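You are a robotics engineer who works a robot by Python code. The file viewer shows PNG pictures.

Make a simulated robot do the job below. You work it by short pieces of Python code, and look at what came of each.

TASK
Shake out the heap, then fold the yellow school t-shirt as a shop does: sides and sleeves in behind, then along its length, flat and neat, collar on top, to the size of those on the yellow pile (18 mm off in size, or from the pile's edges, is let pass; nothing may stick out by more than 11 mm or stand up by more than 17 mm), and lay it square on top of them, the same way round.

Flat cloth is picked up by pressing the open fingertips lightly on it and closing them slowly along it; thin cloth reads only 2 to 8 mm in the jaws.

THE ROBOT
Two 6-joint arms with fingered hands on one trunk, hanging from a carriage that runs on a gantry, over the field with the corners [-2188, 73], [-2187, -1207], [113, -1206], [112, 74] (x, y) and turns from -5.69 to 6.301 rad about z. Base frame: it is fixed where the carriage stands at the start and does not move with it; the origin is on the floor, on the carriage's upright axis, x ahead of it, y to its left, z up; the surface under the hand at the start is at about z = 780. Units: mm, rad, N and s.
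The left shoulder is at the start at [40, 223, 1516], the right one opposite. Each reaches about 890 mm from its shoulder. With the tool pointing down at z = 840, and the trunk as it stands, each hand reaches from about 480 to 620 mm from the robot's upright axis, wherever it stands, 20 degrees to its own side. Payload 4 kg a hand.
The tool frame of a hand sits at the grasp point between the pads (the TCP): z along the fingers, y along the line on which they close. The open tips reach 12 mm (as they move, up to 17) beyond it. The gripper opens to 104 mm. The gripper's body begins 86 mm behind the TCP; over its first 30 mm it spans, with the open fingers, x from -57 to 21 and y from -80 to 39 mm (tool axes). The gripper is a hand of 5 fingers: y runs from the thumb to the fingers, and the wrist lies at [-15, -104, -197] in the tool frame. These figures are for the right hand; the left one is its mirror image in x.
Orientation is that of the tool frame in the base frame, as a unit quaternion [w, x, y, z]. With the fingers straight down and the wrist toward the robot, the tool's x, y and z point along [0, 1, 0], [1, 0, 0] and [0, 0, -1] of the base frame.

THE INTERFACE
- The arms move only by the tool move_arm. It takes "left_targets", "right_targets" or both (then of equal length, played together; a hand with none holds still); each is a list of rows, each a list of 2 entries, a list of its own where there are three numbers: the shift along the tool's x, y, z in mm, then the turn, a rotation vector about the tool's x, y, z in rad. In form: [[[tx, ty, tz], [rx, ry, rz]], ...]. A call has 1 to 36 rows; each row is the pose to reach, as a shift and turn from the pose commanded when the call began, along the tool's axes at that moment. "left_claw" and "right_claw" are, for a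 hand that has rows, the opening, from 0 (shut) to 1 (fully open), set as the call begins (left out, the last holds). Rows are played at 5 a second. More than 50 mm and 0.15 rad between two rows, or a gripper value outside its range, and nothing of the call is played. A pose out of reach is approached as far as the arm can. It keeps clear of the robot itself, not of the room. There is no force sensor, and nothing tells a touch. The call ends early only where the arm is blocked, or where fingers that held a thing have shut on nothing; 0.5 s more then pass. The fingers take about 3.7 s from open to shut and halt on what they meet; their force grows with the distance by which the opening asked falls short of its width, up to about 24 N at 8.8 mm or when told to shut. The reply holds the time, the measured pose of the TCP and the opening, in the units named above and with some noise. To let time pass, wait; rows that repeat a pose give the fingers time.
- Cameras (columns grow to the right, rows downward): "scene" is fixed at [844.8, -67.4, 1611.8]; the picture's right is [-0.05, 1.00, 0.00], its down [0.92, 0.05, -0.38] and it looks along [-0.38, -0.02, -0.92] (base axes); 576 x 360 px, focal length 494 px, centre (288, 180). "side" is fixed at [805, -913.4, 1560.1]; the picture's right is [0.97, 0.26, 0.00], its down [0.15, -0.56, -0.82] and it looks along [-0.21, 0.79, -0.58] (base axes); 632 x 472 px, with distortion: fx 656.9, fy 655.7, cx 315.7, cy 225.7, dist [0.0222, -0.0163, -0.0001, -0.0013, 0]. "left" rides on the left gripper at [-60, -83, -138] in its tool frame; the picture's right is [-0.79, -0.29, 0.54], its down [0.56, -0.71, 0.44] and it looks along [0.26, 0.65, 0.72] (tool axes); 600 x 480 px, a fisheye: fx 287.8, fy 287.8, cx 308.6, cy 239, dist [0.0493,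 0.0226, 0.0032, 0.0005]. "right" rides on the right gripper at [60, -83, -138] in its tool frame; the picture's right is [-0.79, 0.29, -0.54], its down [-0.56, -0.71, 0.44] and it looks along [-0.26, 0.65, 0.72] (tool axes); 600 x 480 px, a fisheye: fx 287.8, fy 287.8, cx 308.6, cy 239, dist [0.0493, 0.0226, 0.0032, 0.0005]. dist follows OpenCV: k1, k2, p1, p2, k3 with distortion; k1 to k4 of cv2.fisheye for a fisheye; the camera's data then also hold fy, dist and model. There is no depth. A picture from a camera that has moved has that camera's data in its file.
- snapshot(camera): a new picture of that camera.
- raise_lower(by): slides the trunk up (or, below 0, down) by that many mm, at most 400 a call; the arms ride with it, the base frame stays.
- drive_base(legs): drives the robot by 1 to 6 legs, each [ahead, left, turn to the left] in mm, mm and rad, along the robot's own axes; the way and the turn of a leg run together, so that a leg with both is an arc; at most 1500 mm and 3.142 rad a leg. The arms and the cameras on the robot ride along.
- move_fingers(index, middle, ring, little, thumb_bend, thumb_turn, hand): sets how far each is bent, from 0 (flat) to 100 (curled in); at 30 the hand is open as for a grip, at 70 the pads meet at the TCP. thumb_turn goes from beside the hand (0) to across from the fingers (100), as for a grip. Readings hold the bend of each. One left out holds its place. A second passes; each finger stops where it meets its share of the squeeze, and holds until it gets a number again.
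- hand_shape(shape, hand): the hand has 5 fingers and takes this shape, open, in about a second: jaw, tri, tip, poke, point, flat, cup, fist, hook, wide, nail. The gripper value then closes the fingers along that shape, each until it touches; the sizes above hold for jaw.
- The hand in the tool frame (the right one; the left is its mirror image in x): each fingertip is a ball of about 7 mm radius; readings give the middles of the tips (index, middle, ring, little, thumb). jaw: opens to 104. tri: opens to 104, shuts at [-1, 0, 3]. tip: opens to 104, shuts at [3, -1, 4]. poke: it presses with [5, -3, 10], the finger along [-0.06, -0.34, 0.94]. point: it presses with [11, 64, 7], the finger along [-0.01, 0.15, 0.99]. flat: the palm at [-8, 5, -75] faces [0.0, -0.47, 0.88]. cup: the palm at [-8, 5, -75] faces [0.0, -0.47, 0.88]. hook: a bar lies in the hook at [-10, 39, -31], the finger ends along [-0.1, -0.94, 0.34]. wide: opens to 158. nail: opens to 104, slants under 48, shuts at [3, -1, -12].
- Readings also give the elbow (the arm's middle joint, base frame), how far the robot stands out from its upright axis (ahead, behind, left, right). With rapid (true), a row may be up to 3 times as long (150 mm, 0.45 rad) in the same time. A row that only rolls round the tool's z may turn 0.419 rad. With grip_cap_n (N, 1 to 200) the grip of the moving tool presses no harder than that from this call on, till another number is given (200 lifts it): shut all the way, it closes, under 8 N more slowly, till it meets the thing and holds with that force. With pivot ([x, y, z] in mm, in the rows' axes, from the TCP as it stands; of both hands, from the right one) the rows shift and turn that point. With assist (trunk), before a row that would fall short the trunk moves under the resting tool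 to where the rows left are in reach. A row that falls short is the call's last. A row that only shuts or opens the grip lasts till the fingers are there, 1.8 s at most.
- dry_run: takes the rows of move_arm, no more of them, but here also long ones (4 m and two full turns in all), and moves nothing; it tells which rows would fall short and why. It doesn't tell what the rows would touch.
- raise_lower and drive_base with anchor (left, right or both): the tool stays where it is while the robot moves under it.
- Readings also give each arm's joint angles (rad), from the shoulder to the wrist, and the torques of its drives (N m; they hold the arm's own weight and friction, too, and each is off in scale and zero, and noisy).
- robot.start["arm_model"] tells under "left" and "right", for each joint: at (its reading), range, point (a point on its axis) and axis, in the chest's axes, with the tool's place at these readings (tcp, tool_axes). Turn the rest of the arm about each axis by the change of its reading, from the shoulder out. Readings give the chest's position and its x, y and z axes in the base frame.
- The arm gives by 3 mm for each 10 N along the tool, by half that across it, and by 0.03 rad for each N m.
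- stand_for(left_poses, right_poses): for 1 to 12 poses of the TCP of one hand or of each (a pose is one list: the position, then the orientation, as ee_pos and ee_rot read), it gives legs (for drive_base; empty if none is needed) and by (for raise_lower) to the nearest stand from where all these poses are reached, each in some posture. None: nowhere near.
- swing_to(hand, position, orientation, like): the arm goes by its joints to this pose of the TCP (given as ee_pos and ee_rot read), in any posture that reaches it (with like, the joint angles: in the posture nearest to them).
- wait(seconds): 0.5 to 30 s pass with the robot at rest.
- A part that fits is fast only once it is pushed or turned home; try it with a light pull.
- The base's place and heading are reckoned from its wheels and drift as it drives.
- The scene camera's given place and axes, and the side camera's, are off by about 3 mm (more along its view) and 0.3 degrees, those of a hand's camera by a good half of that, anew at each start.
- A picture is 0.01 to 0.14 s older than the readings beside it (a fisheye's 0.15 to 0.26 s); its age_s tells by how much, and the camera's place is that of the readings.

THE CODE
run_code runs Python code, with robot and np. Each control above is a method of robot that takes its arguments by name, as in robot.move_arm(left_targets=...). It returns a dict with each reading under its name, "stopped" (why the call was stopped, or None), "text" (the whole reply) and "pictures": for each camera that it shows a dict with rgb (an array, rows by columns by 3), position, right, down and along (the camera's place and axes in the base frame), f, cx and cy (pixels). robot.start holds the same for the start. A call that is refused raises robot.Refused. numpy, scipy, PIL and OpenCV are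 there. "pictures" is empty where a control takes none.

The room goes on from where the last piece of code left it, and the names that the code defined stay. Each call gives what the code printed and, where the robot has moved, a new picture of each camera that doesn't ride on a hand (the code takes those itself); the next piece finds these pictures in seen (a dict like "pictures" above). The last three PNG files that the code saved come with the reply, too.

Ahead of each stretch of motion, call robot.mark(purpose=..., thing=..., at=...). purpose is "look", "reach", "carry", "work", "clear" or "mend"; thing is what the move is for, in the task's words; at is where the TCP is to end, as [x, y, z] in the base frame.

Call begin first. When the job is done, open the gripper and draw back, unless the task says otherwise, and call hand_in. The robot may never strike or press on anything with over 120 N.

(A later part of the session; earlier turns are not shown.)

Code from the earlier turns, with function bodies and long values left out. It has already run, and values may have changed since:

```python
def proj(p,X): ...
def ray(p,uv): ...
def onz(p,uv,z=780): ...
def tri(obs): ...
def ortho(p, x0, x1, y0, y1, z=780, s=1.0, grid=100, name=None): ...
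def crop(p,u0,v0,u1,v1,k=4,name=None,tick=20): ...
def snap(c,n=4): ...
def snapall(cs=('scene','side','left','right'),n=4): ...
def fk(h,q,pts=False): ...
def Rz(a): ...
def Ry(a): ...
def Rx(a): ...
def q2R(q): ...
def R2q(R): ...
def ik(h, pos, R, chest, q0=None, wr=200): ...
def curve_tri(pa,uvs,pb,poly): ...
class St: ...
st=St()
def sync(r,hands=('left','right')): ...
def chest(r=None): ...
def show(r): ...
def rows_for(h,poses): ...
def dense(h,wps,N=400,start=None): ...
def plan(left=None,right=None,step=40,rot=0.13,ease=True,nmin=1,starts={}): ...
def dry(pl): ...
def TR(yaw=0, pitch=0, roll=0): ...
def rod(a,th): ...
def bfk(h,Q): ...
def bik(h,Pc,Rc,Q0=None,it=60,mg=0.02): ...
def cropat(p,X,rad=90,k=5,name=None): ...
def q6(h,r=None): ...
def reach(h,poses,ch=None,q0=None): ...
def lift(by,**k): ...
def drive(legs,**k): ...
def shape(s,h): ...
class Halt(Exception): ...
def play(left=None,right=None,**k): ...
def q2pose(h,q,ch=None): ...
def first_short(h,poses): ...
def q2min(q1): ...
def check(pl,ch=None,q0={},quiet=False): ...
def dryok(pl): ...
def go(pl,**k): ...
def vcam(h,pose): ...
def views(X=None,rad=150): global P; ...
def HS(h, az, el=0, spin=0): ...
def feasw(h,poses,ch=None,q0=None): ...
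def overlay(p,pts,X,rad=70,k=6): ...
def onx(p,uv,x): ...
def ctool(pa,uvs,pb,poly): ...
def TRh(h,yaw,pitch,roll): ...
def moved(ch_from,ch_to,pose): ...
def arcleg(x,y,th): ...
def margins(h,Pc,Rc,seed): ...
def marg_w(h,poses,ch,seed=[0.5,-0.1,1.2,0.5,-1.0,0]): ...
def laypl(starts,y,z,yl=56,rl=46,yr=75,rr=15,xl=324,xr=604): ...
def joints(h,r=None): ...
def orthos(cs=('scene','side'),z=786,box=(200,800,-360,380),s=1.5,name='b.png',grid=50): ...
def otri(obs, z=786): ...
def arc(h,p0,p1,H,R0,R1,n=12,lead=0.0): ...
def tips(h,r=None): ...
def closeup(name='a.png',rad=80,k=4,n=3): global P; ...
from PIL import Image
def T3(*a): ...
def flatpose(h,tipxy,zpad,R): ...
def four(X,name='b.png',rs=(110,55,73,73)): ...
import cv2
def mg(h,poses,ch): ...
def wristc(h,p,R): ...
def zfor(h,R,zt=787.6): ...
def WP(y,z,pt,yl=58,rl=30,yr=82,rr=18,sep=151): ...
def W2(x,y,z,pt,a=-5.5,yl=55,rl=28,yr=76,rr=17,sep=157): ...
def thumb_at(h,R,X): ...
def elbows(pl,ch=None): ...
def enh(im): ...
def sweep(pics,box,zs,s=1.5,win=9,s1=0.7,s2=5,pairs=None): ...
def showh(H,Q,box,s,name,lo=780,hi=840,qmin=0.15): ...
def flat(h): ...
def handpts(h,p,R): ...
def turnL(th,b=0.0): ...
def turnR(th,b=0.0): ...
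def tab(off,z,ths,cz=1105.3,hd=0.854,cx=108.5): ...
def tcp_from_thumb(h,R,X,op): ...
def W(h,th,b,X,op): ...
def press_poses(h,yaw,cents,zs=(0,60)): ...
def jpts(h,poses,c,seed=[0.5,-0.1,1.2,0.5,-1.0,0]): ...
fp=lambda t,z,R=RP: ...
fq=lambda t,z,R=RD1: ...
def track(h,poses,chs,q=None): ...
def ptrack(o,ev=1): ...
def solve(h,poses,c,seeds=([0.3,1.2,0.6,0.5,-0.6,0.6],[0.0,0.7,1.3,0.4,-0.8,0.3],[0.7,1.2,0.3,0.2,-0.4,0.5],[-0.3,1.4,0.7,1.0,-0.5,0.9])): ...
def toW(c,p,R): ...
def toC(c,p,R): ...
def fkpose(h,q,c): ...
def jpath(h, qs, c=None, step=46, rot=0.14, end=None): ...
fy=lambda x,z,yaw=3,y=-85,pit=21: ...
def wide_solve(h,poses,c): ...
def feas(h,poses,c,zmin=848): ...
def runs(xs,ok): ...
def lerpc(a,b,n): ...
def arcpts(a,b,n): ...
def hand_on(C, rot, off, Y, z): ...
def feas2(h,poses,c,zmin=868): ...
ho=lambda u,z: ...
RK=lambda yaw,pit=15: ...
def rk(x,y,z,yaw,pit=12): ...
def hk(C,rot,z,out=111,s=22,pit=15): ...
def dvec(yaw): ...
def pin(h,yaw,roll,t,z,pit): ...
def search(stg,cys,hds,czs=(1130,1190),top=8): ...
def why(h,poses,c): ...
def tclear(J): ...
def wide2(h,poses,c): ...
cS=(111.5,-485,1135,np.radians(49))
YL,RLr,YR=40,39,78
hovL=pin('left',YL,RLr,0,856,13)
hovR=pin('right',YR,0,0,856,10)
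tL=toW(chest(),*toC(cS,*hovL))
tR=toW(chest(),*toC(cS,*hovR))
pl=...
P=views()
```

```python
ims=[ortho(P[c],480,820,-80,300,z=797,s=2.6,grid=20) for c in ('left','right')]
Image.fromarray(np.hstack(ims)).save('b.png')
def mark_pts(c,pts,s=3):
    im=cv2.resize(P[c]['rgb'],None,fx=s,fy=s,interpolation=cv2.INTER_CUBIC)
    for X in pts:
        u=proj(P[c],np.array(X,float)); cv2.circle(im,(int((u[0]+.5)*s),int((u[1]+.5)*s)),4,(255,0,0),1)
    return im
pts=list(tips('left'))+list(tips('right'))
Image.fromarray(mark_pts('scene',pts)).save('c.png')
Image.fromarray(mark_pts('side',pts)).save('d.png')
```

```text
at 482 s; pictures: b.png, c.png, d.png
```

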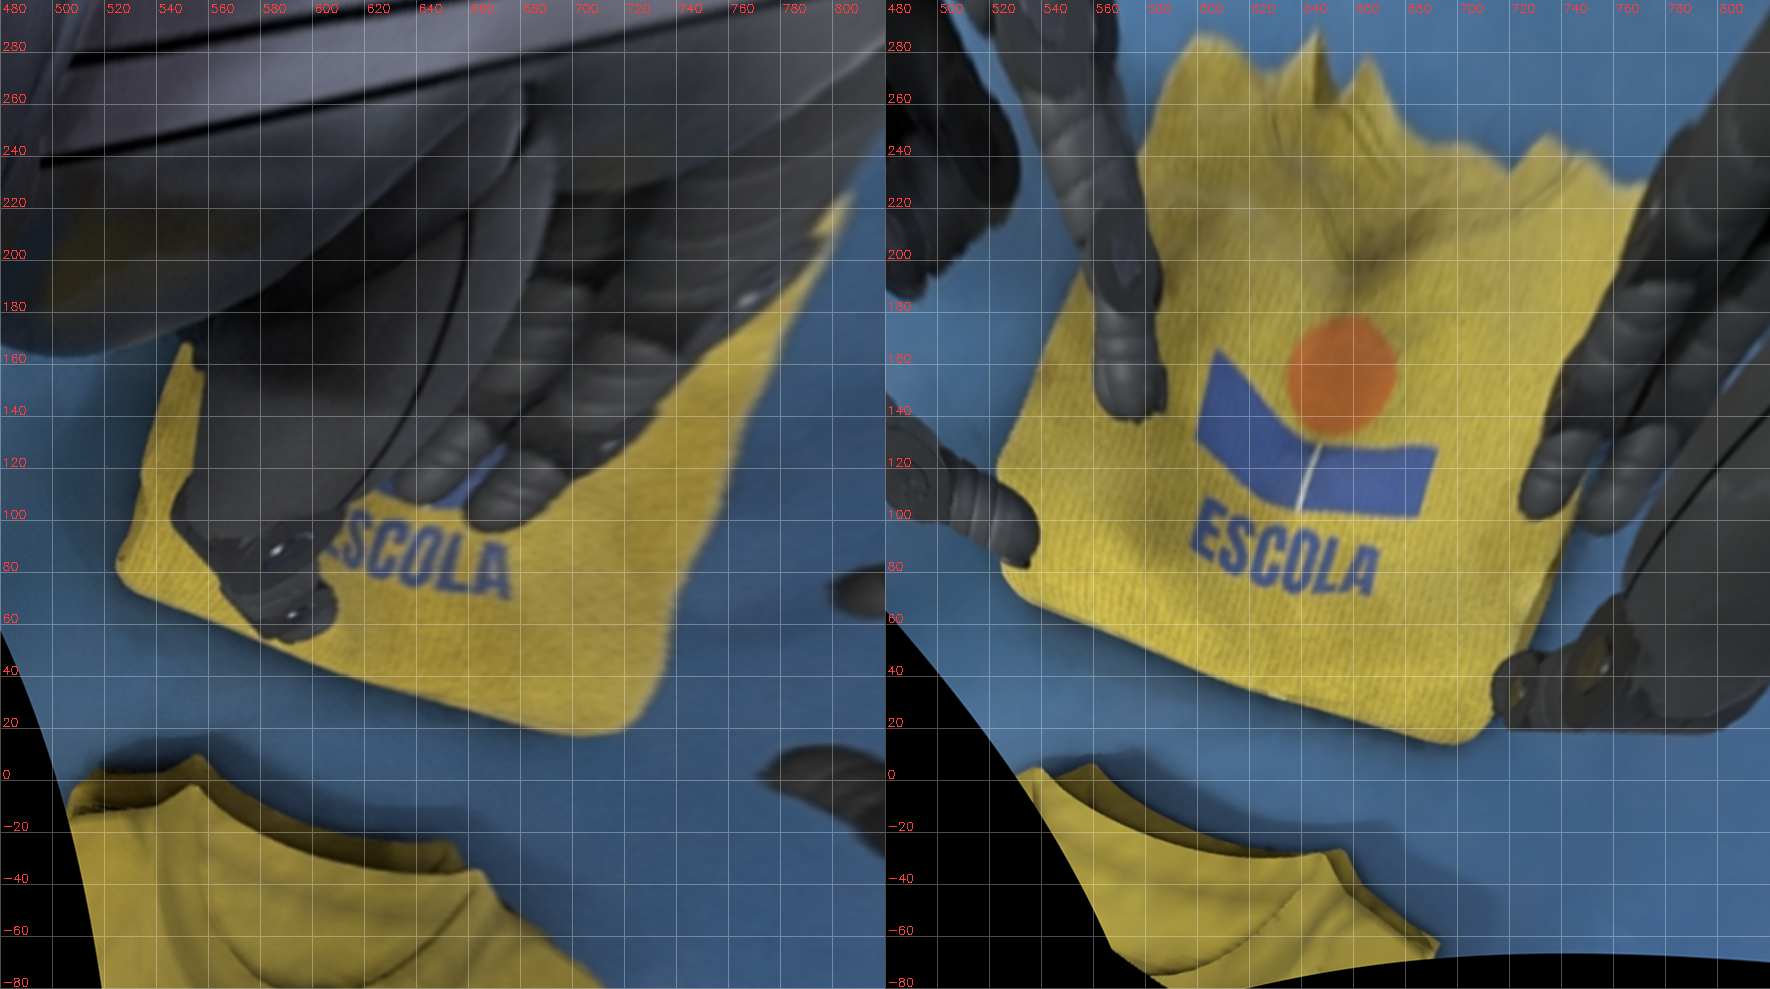

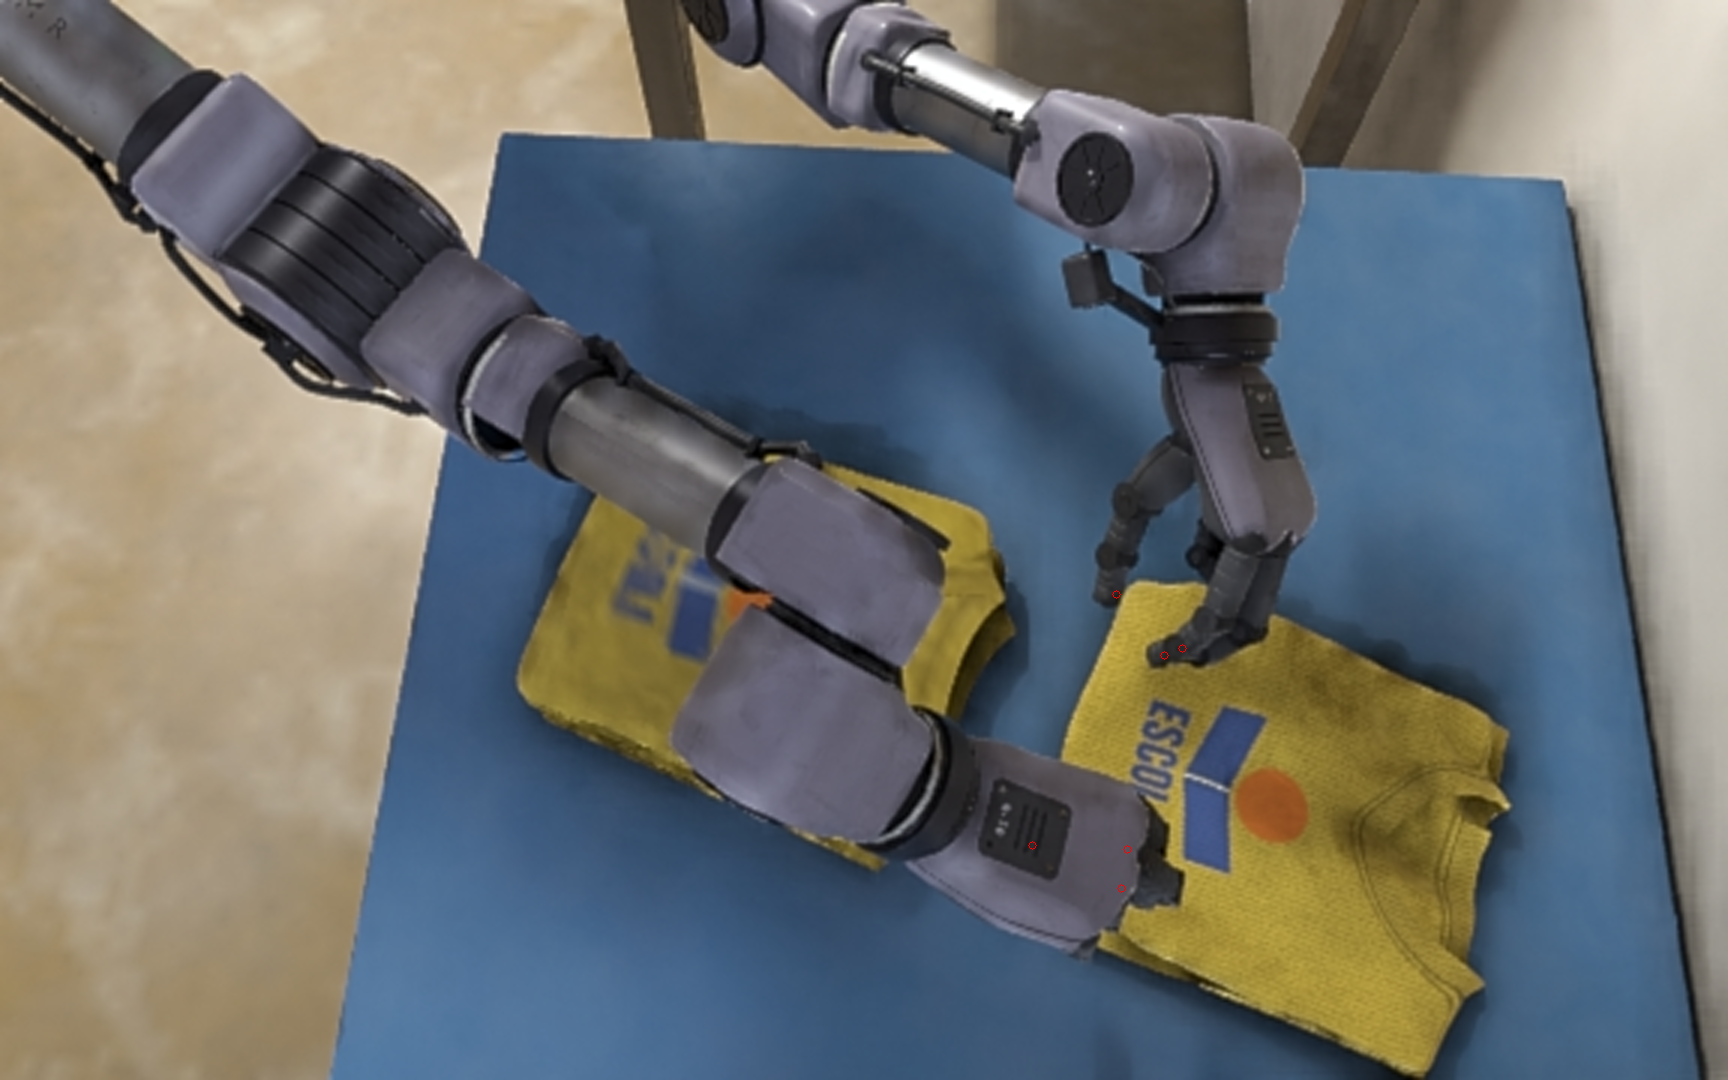

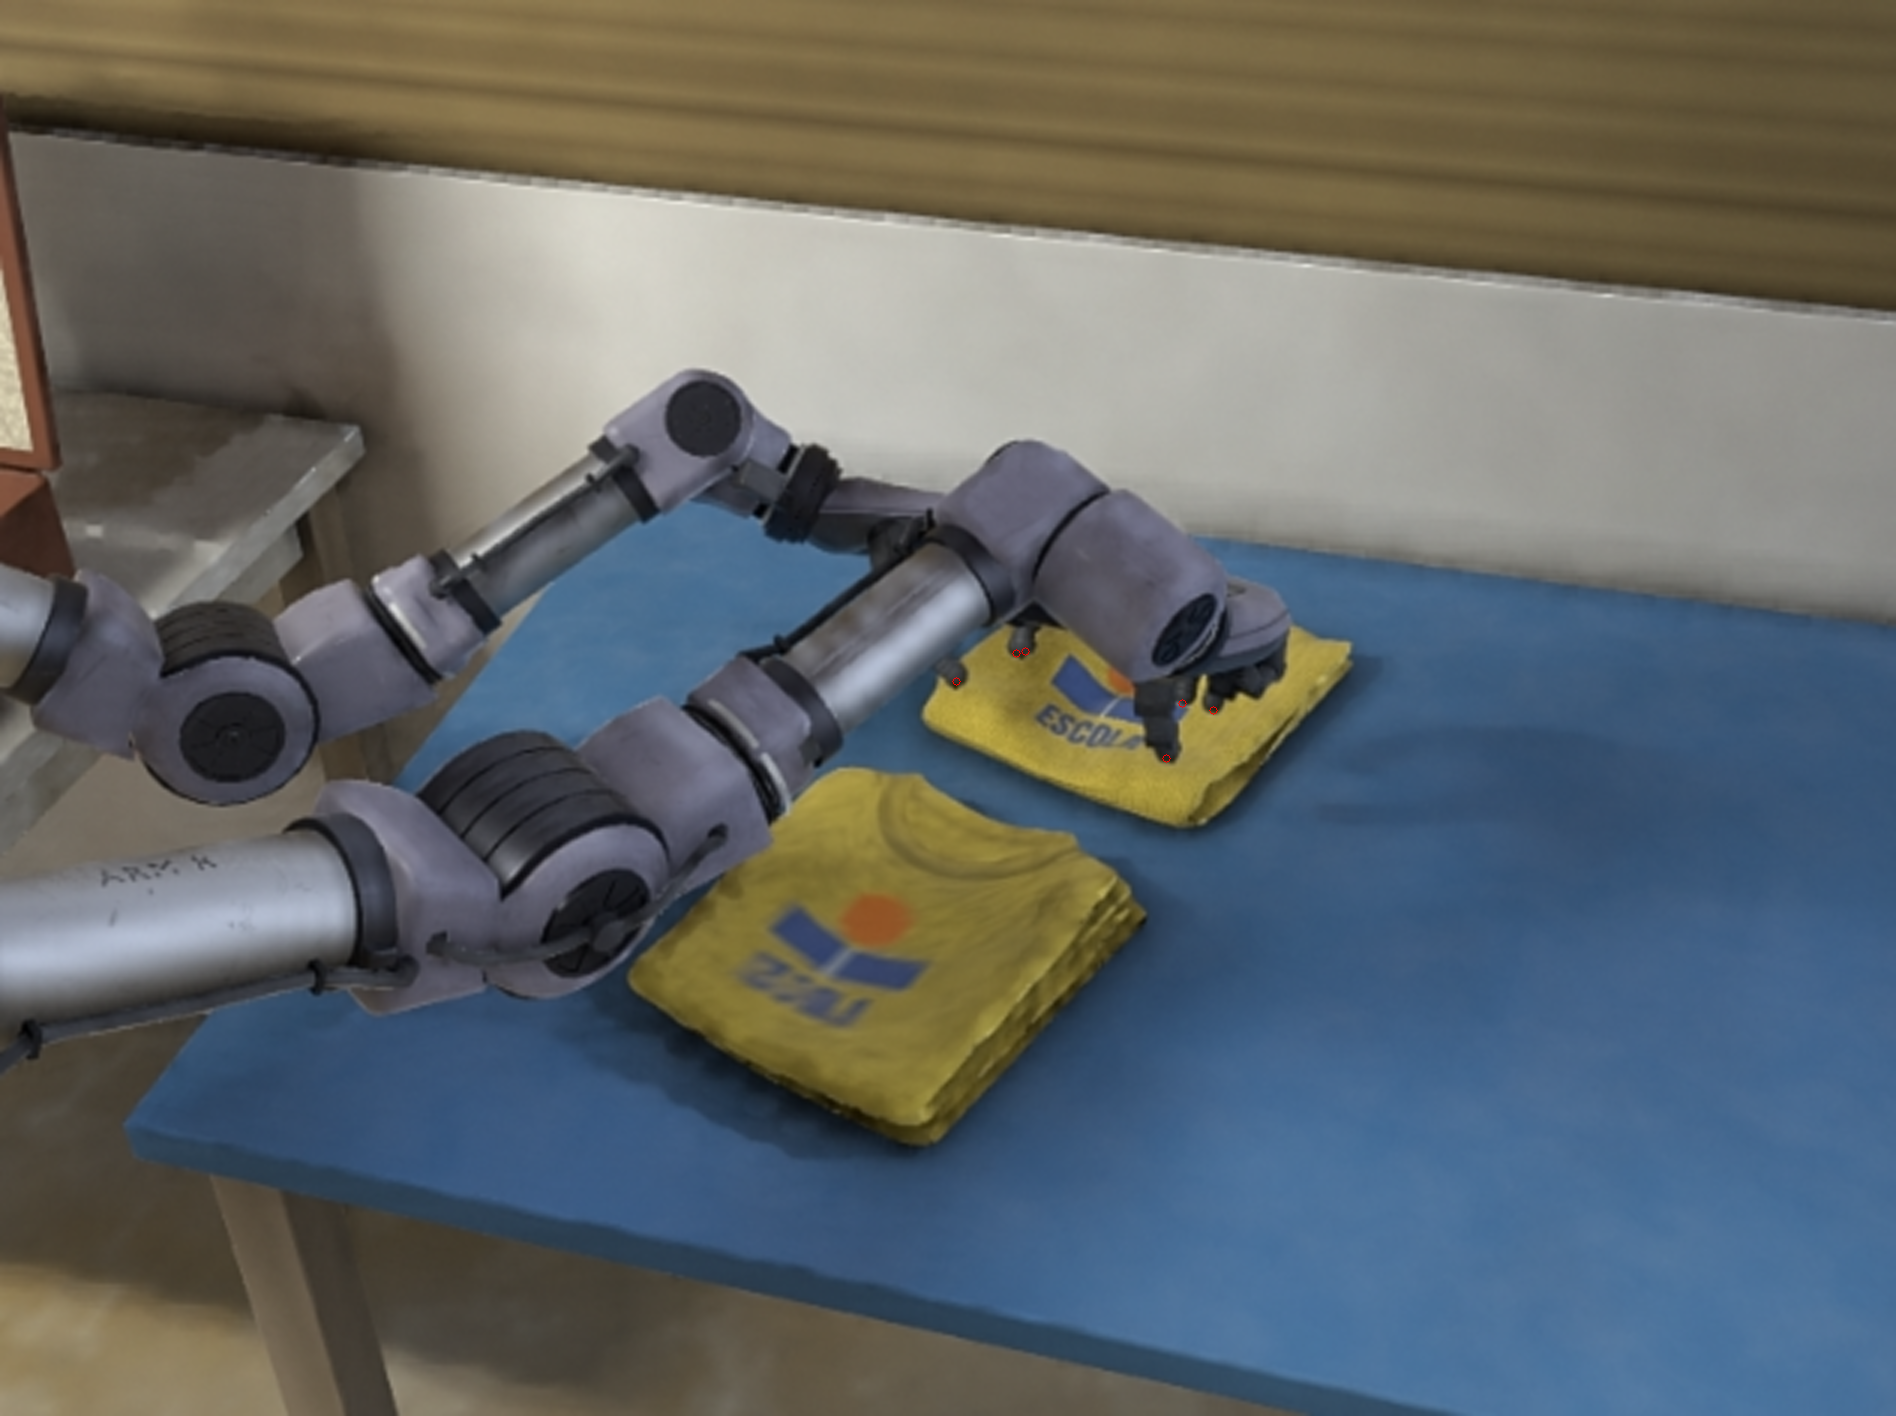

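```python
RL=st.cmd['left'][1]; RR=st.cmd['right'][1]
print(st.cmd['left'][0],st.cmd['right'][0], st.r['left_fingertips'],st.r['right_fingertips'])
tl=np.array([540,53,787.8]); tr_=np.array([687,5,787.8])
FL=np.array(st.r['left_fingertips'])[4]+[0,-3,0]; FR=np.array(st.r['right_fingertips'])[4]+[0,-1.5,0]
pL=tl-RL@FL; pR=tr_-RR@FR; print(pL,pR)
dL=dvec(40); dR=dvec(78)
pl1=plan(left=[(pL+[0,0,22],RL),(pL,RL)],right=[(pR+[0,0,22],RR),(pR,RR)],step=14)
check(pl1)
cL=pL+dL*17+[0,0,-2.5]; cR=pR+dR*16+[0,0,-2.5]
pl2=plan(left=[(cL,RL)],right=[(cR,RR)],nmin=7,ease=False,starts={'left':(pL,RL),'right':(pR,RR)})
check(pl2,q0=dict(st.qend)); qe=dict(st.qend)
for pit in (25,35,45):
    pl3=plan(left=[(cL,TRh('left',40,pit,39))],right=[(cR,TRh('right',78,pit,0))],starts={'left':(cL,RL),'right':(cR,RR)})
    print(pit); check(pl3,q0=qe)
print(st.r['left_elbow'],st.r['right_elbow'])
Image.fromarray(np.hstack([ortho(P[c],420,720,-300,20,z=815,s=3,grid=20) for c in ('scene','side')])).save('b.png')
```

```text
[569.7  71.1 856.7] [699.4  33.7 856.9] [[-7.7, 23.5, 4.8], [10.0, 22.4, 4.0], [26.2, -6.9, -55.3], [42.1, -9.6, -61.7], [-0.2, -22.8, 3.3]] [[9.3, 22.7, 4.2], [-10.5, 23.5, 4.2], [-25.7, -7.1, -55.1], [-42.3, -10.6, -61.6], [0.3, -24.2, 3.2]]
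[557.531  70.351 796.058] [692.534  29.108 795.48 ]
left n 6 maxerr 0.0  body 0.16@1 lim 0.22 |q5| 1.02 dq 0.03 elb y<-159 z>894 wr y<91 z>912 end [ 0.7  -0.16  1.15  0.6  -1.02 -0.04]
right n 6 maxerr 0.0  body 0.22@2 lim 0.22 |q5| 0.96 dq 0.03 elb y<-331 z>975 wr y<-105 z>971 end [ 0.99 -0.18  0.72  0.24 -0.96 -0.46]
left n 7 maxerr 0.0  body 0.17@0 lim 0.24 |q5| 0.97 dq 0.02 elb y<-149 z>897 wr y<101 z>909 end [ 0.77 -0.16  1.03  0.63 -0.97 -0.07]
right n 7 maxerr 0.0  body 0.22@6 lim 0.22 |q5| 0.84 dq 0.04 elb y<-325 z>979 wr y<-93 z>969 end [ 1.11 -0.18  0.49  0.27 -0.84 -0.48]
25
left n 2 maxerr 0.0  body 0.17@1 lim 0.25 |q5| 0.83 dq 0.11 elb y<-158 z>887 wr y<93 z>880 end [ 0.67 -0.15  1.12  0.76 -0.83 -0.27]
right n 2 maxerr 0.0  body 0.23@1 lim 0.23 |q5| 0.77 dq 0.25 elb y<-343 z>938 wr y<-114 z>928 end [ 0.86 -0.16  0.87  0.43 -0.77 -0.61]
35
left n 5 maxerr 0.0  body 0.17@3 lim 0.25 |q5| 0.72 dq 0.13 elb y<-153 z>874 wr y<97 z>851 end [ 0.62 -0.13  1.15  0.97 -0.72 -0.51]
right n 5 maxerr 0.0  body 0.22@0 lim 0.22 |q5| 0.65 dq 0.16 elb y<-333 z>912 wr y<-102 z>895 end [ 0.77 -0.13  0.97  0.63 -0.65 -0.76]
45
left n 6 maxerr 0.0  body 0.17@2 lim 0.25 |q5| 0.65 dq 0.21 elb y<-154 z>867 wr y<97 z>821 end [ 0.59 -0.09  1.12  1.28 -0.65 -0.85]
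right n 6 maxerr 0.0  body 0.22@3 lim 0.23 |q5| 0.55 dq 0.20 elb y<-334 z>896 wr y<-103 z>859 end [ 0.71 -0.09  1.    0.96 -0.55 -1.02]
[188.0, -159.0, 912.0] [464.0, -330.0, 997.0]
at 482 s; pictures: b.png
```

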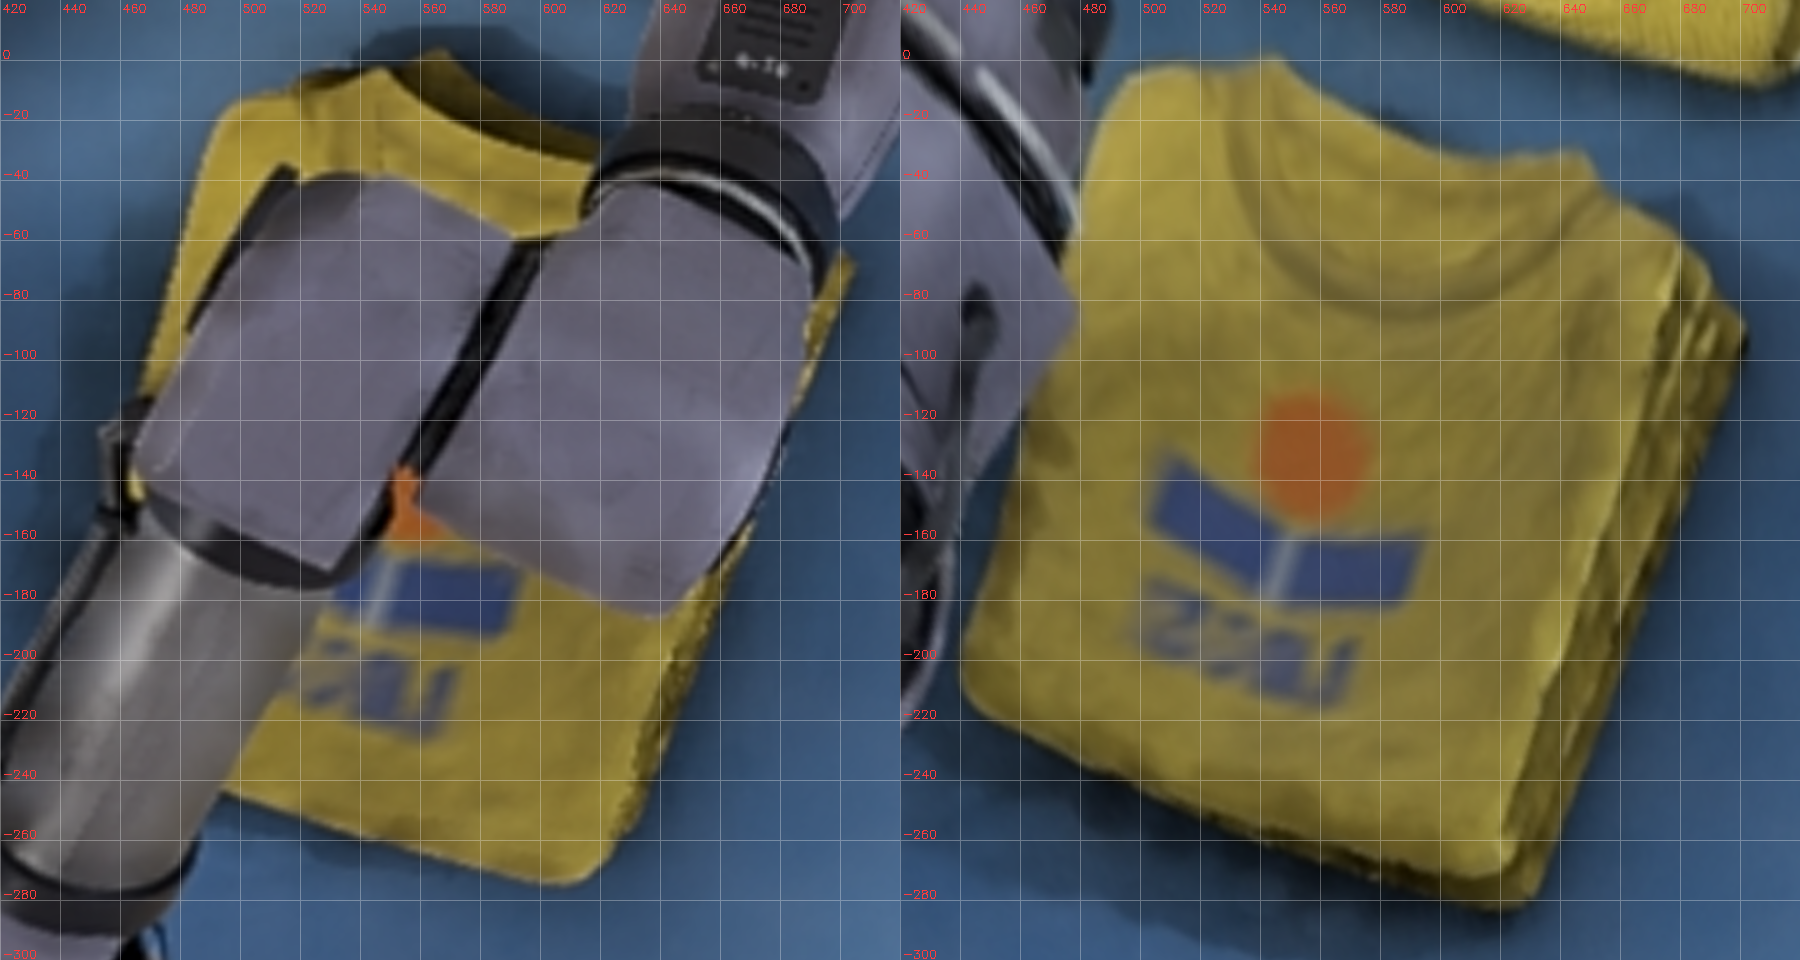

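```python
robot.mark(purpose='reach',thing='fold corners of the folded yellow t-shirt',at=[float(x) for x in cR])
r=go(pl1,lc=0.36,rc=0.33)
print(tips('left'),tips('right'))
P=views(); P61=P
```

```text
left n 6 maxerr 0.0  body 0.16@1 lim 0.22 |q5| 1.02 dq 0.03 elb y<-159 z>894 wr y<91 z>912 end [ 0.7  -0.16  1.15  0.6  -1.02 -0.04]
right n 6 maxerr 0.0  body 0.22@2 lim 0.22 |q5| 0.96 dq 0.03 elb y<-331 z>975 wr y<-105 z>971 end [ 0.99 -0.18  0.72  0.24 -0.96 -0.46]
t 483.8 stopped None chest [ 110.8   -484.6   1135.3      0.846]
  left [558.1  70.8 798.5] err [0.6 0.4 2.4] rot err 0.005 w 35.7 q [ 0.7  -0.16  0.    1.16  0.6  -1.02 -0.04] elb [172.0, -163.0, 895.0]
  right [692.3  29.4 796.3] err [-0.2  0.3  0.8] rot err 0.000 w 35.3 q [ 0.99 -0.18  0.    0.72  0.24 -0.96 -0.46] elb [457.0, -338.0, 976.0]
[[582.2  80.8 807.1]
 [575.1  92.1 794.7]
 [540.8  53.5 790.3]] [[689.7  54.7 795.7]
 [707.3  50.7 796.2]
 [687.1   6.7 788.9]]
at 484 s; pictures: scene, side, a.png
```

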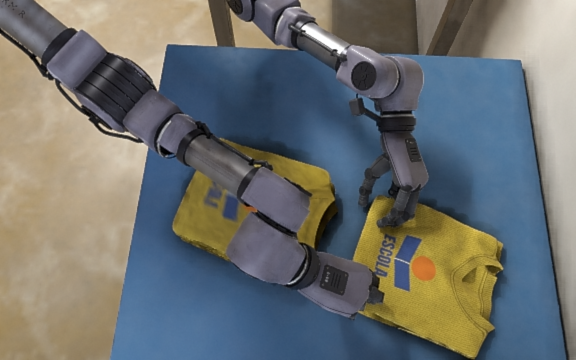

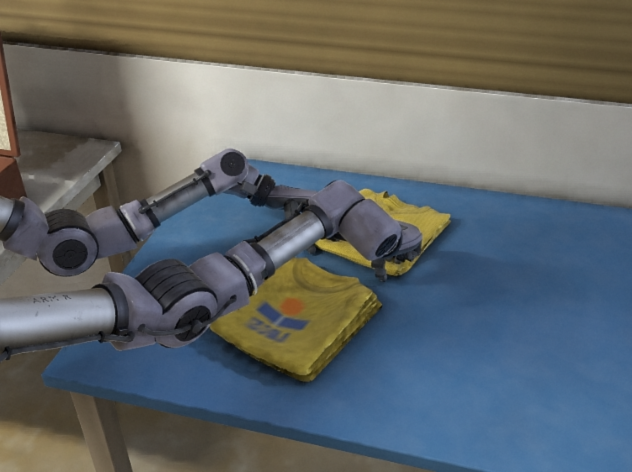

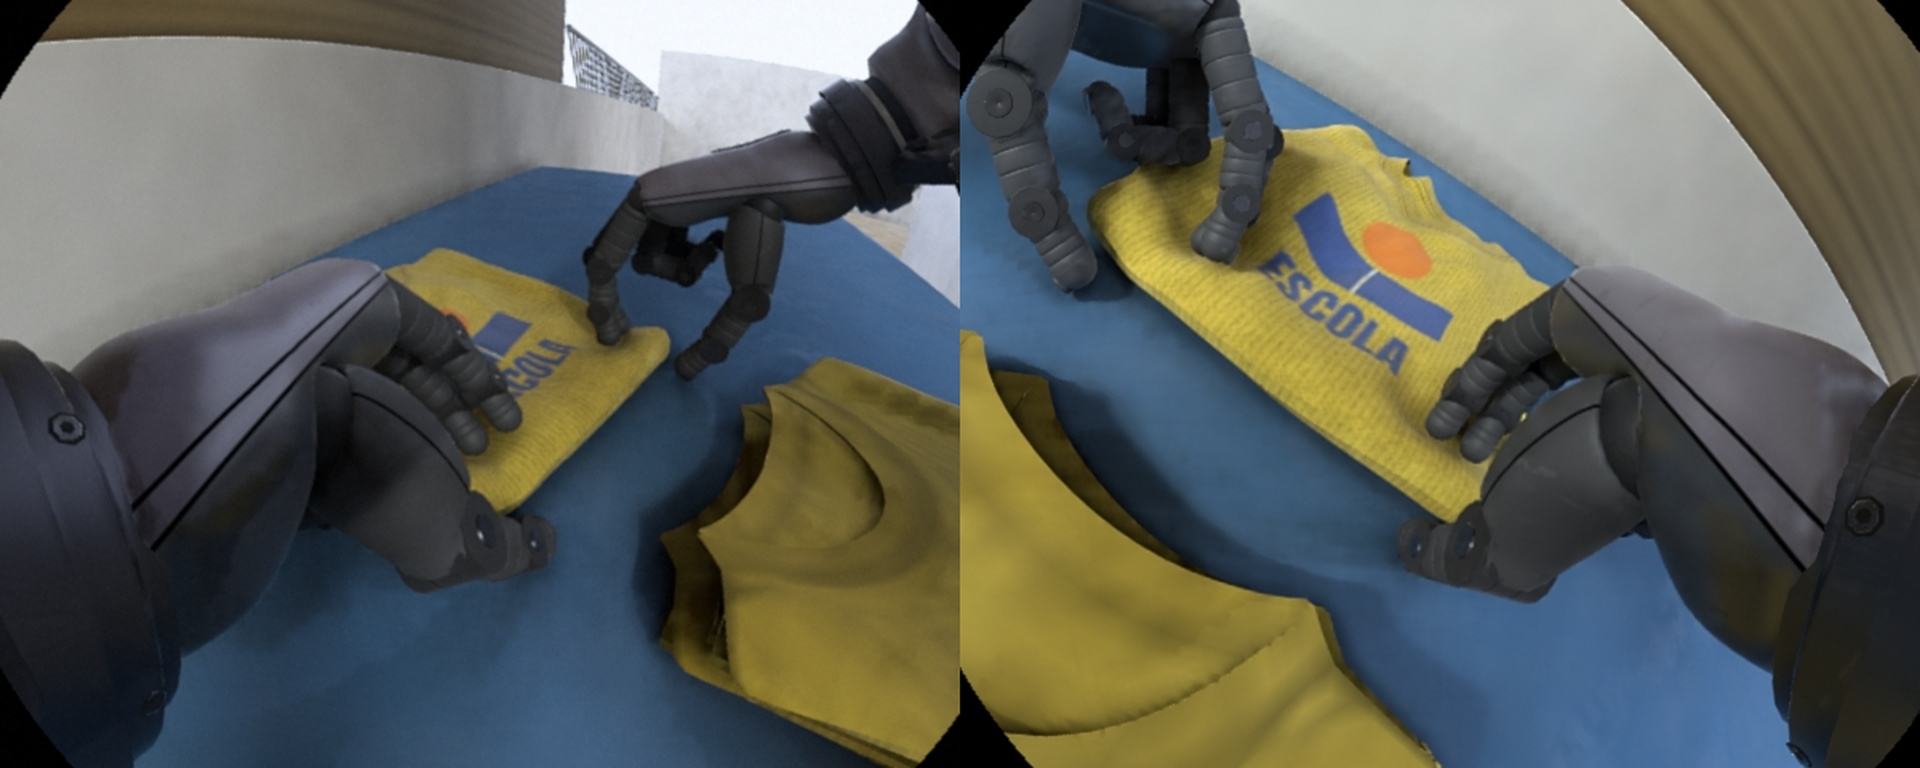

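```python
cL=pL+dL*17+[0,0,-1.5]; cR=pR+dR*16+[0,0,-2.5]
pl2=plan(left=[(cL,RL)],right=[(cR,RR)],nmin=7,ease=False)
r=go(pl2,lc=0,rc=0,grip_cap_n=14)
print(tips('left'),tips('right'))
P=views(); P62=P
cropat(P['right'],st.r['left_ee_pos'],rad=80,k=6,name='b.png'); cropat(P['left'],st.r['right_ee_pos'],rad=80,k=6,name='c.png')
```

```text
left n 7 maxerr 0.0  body 0.17@0 lim 0.24 |q5| 0.97 dq 0.02 elb y<-150 z>897 wr y<101 z>910 end [ 0.77 -0.16  1.03  0.63 -0.97 -0.07]
right n 7 maxerr 0.0  body 0.22@6 lim 0.22 |q5| 0.84 dq 0.04 elb y<-325 z>979 wr y<-93 z>969 end [ 1.11 -0.18  0.49  0.27 -0.84 -0.48]
t 486.5 stopped None chest [ 111.4   -484.5   1135.1      0.846]
  left [572.2  82.1 799.5] err [1.6 0.8 4.9] rot err 0.009 w 0.0 q [ 0.77 -0.16  0.    1.04  0.62 -0.97 -0.07] elb [181.0, -150.0, 911.0]
  right [697.5  45.7 797.7] err [1.6 0.9 4.7] rot err 0.003 w 1.5 q [ 1.11 -0.18  0.    0.49  0.27 -0.85 -0.48] elb [468.0, -325.0, 1012.0]
[[579.7  79.  800.8]
 [576.9  94.6 794.9]
 [566.6  75.1 795.7]] [[693.   52.5 794.6]
 [708.6  48.3 795.4]
 [694.9  33.7 793. ]]
at 487 s; pictures: scene, side, a.png, b.png, c.png
```

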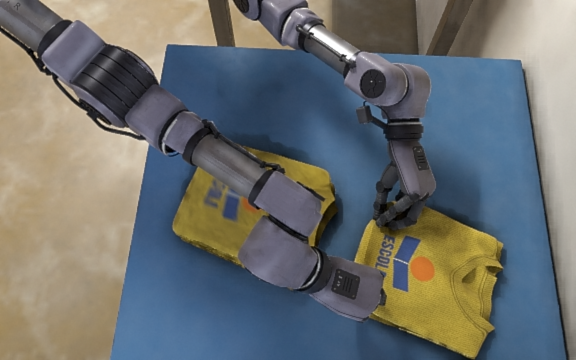

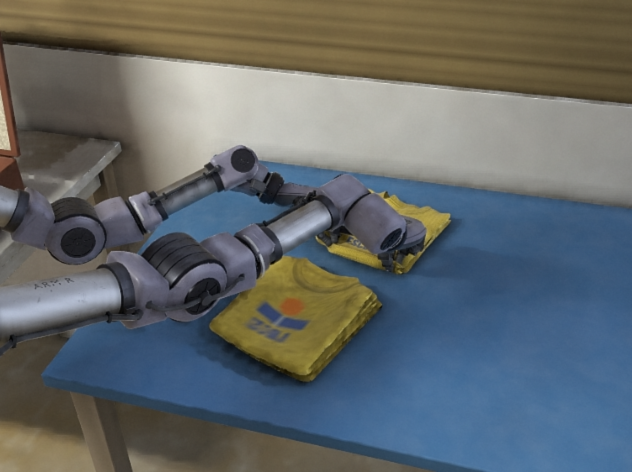

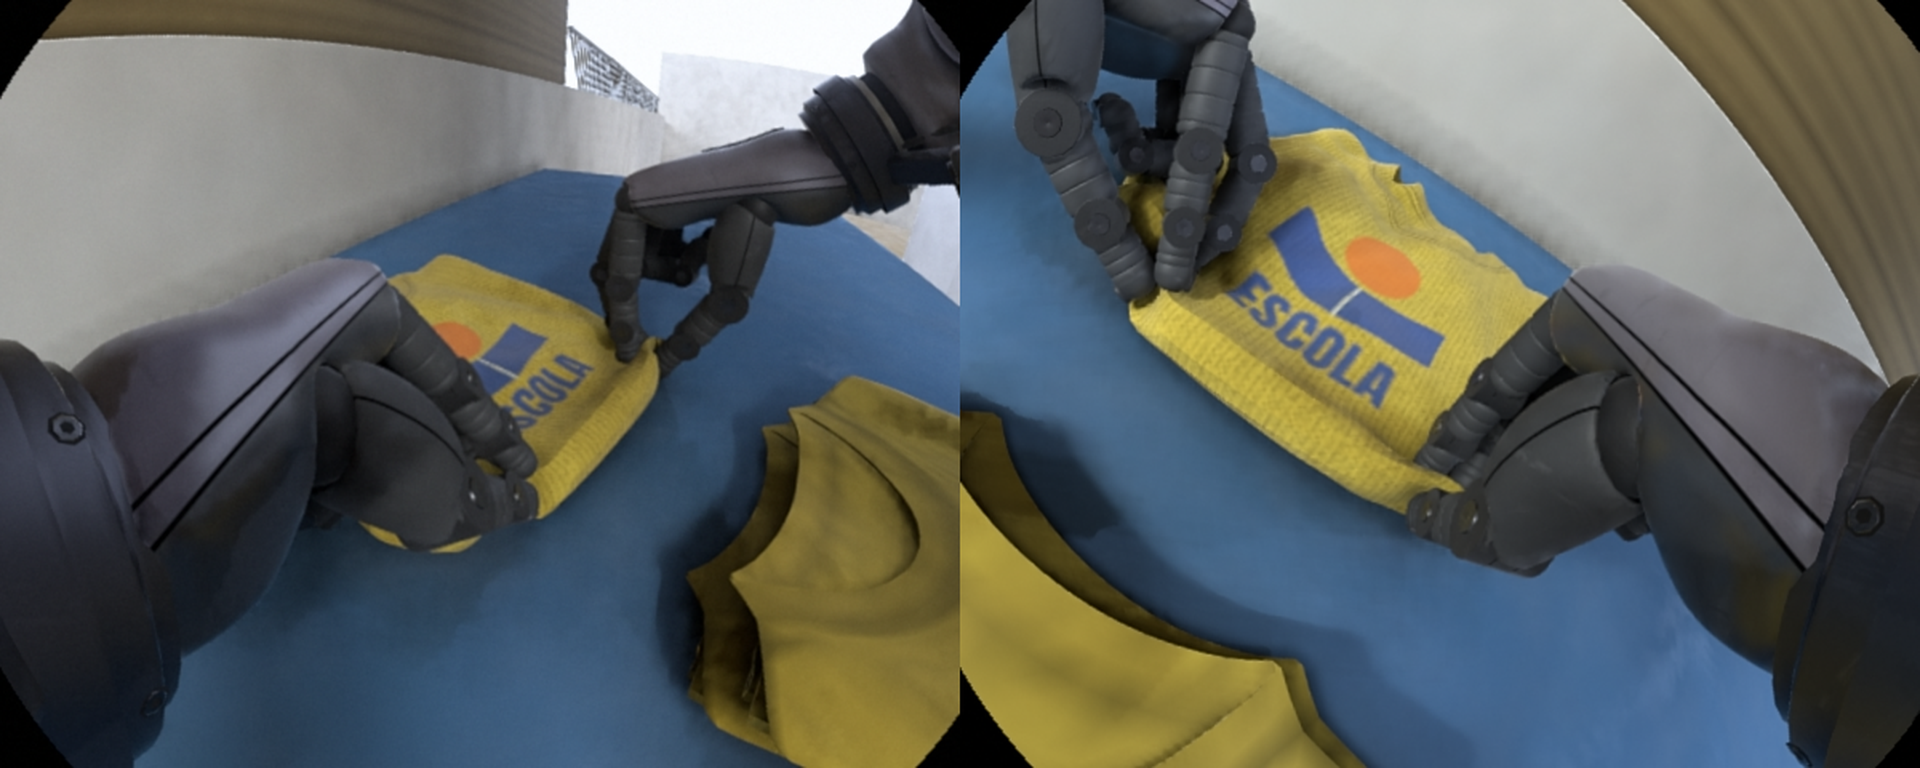

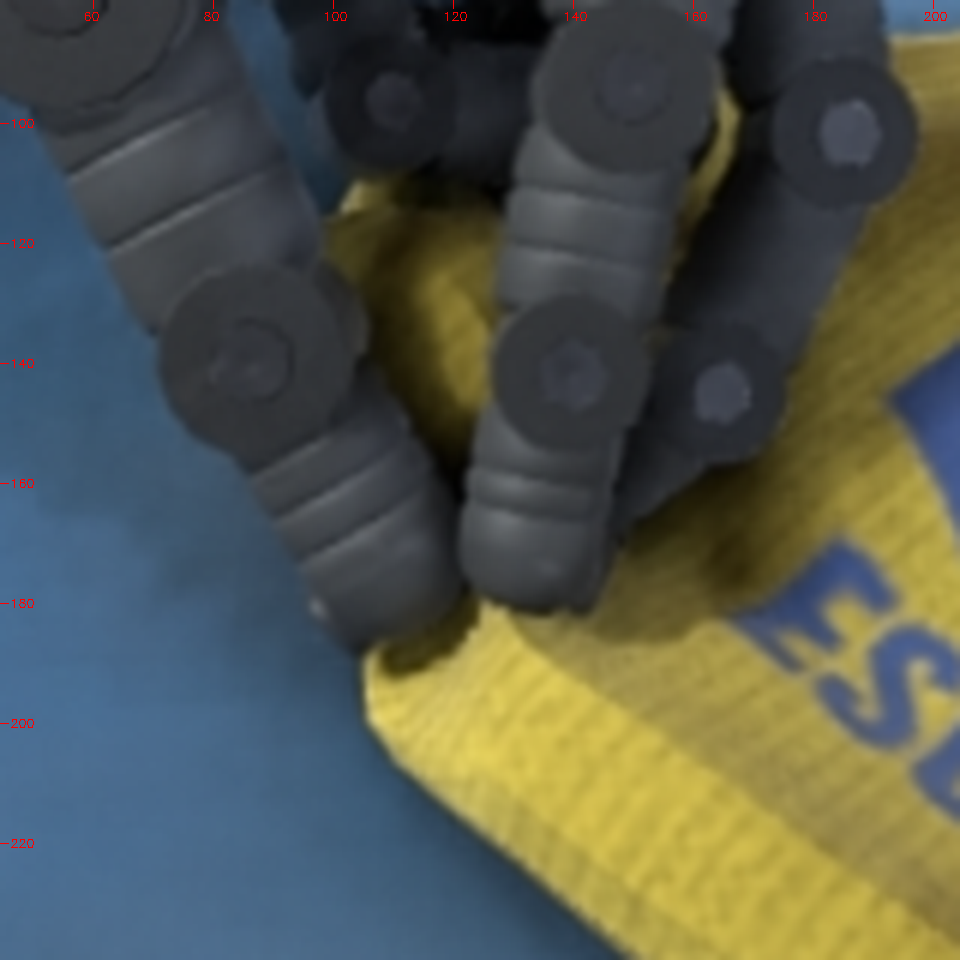

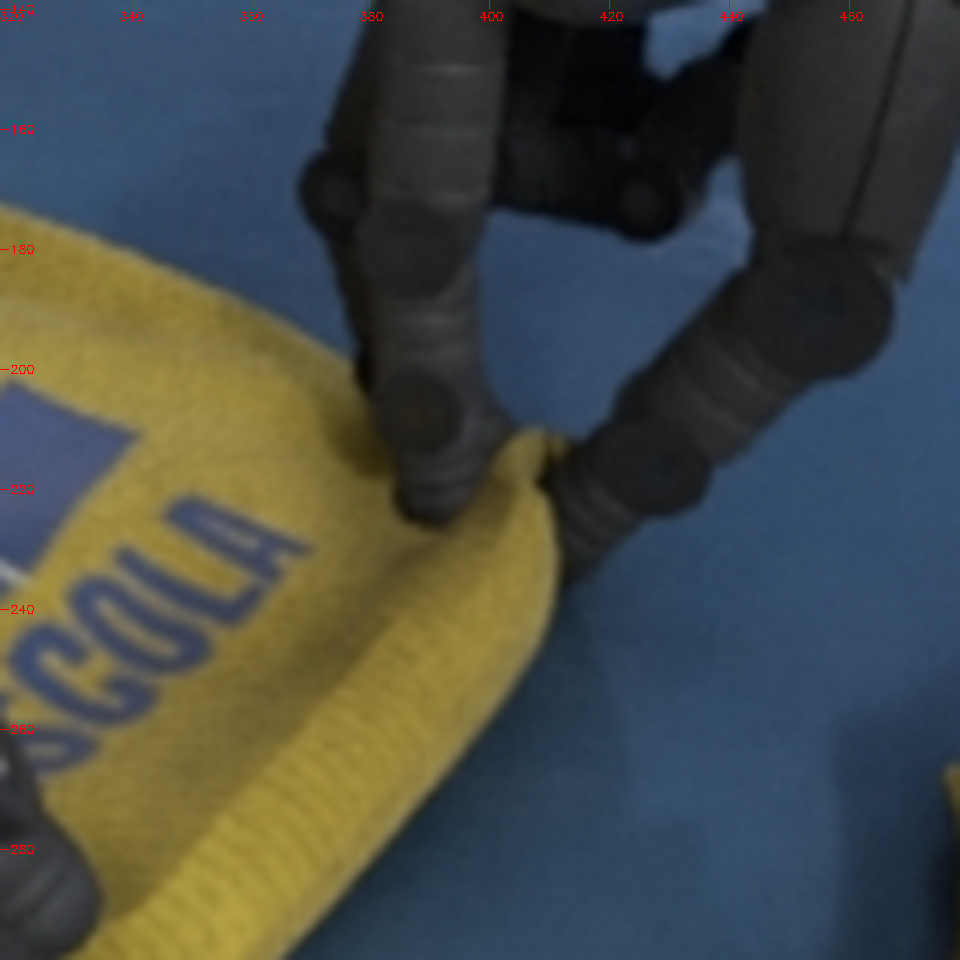

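```python
pinL=np.array(st.r['left_ee_pos']); pinR=np.array(st.r['right_ee_pos']); ch_pin=chest()
robot.mark(purpose='carry',thing='folded yellow t-shirt onto the yellow pile',at=[612.,-245.,832.])
r=lift(68)
print(tips('left'),tips('right'))
P=views(); P63=P
cropat(P['right'],st.r['left_ee_pos'],rad=110,k=4,name='b.png'); cropat(P['left'],st.r['right_ee_pos'],rad=110,k=4,name='c.png')
```

```text
t 488.0 stopped None chest [ 110.3   -485.2   1202.8      0.846]
  left [570.1  81.  861.5] err [0. 0. 0.] rot err 0.000 w 0.0 q [ 0.77 -0.16  0.    1.02  0.62 -0.97 -0.07] elb [181.0, -149.0, 979.0]
  right [695.2  43.9 859. ] err [0. 0. 0.] rot err 0.000 w 0.8 q [ 1.11 -0.18  0.    0.48  0.27 -0.84 -0.48] elb [468.0, -325.0, 1080.0]
[[573.7  76.9 862.3]
 [574.6  92.3 854.6]
 [565.5  79.1 856.8]] [[690.7  50.6 855.8]
 [706.3  46.5 856.7]
 [692.7  32.7 853.5]]
at 488 s; pictures: scene, side, a.png, b.png, c.png
```

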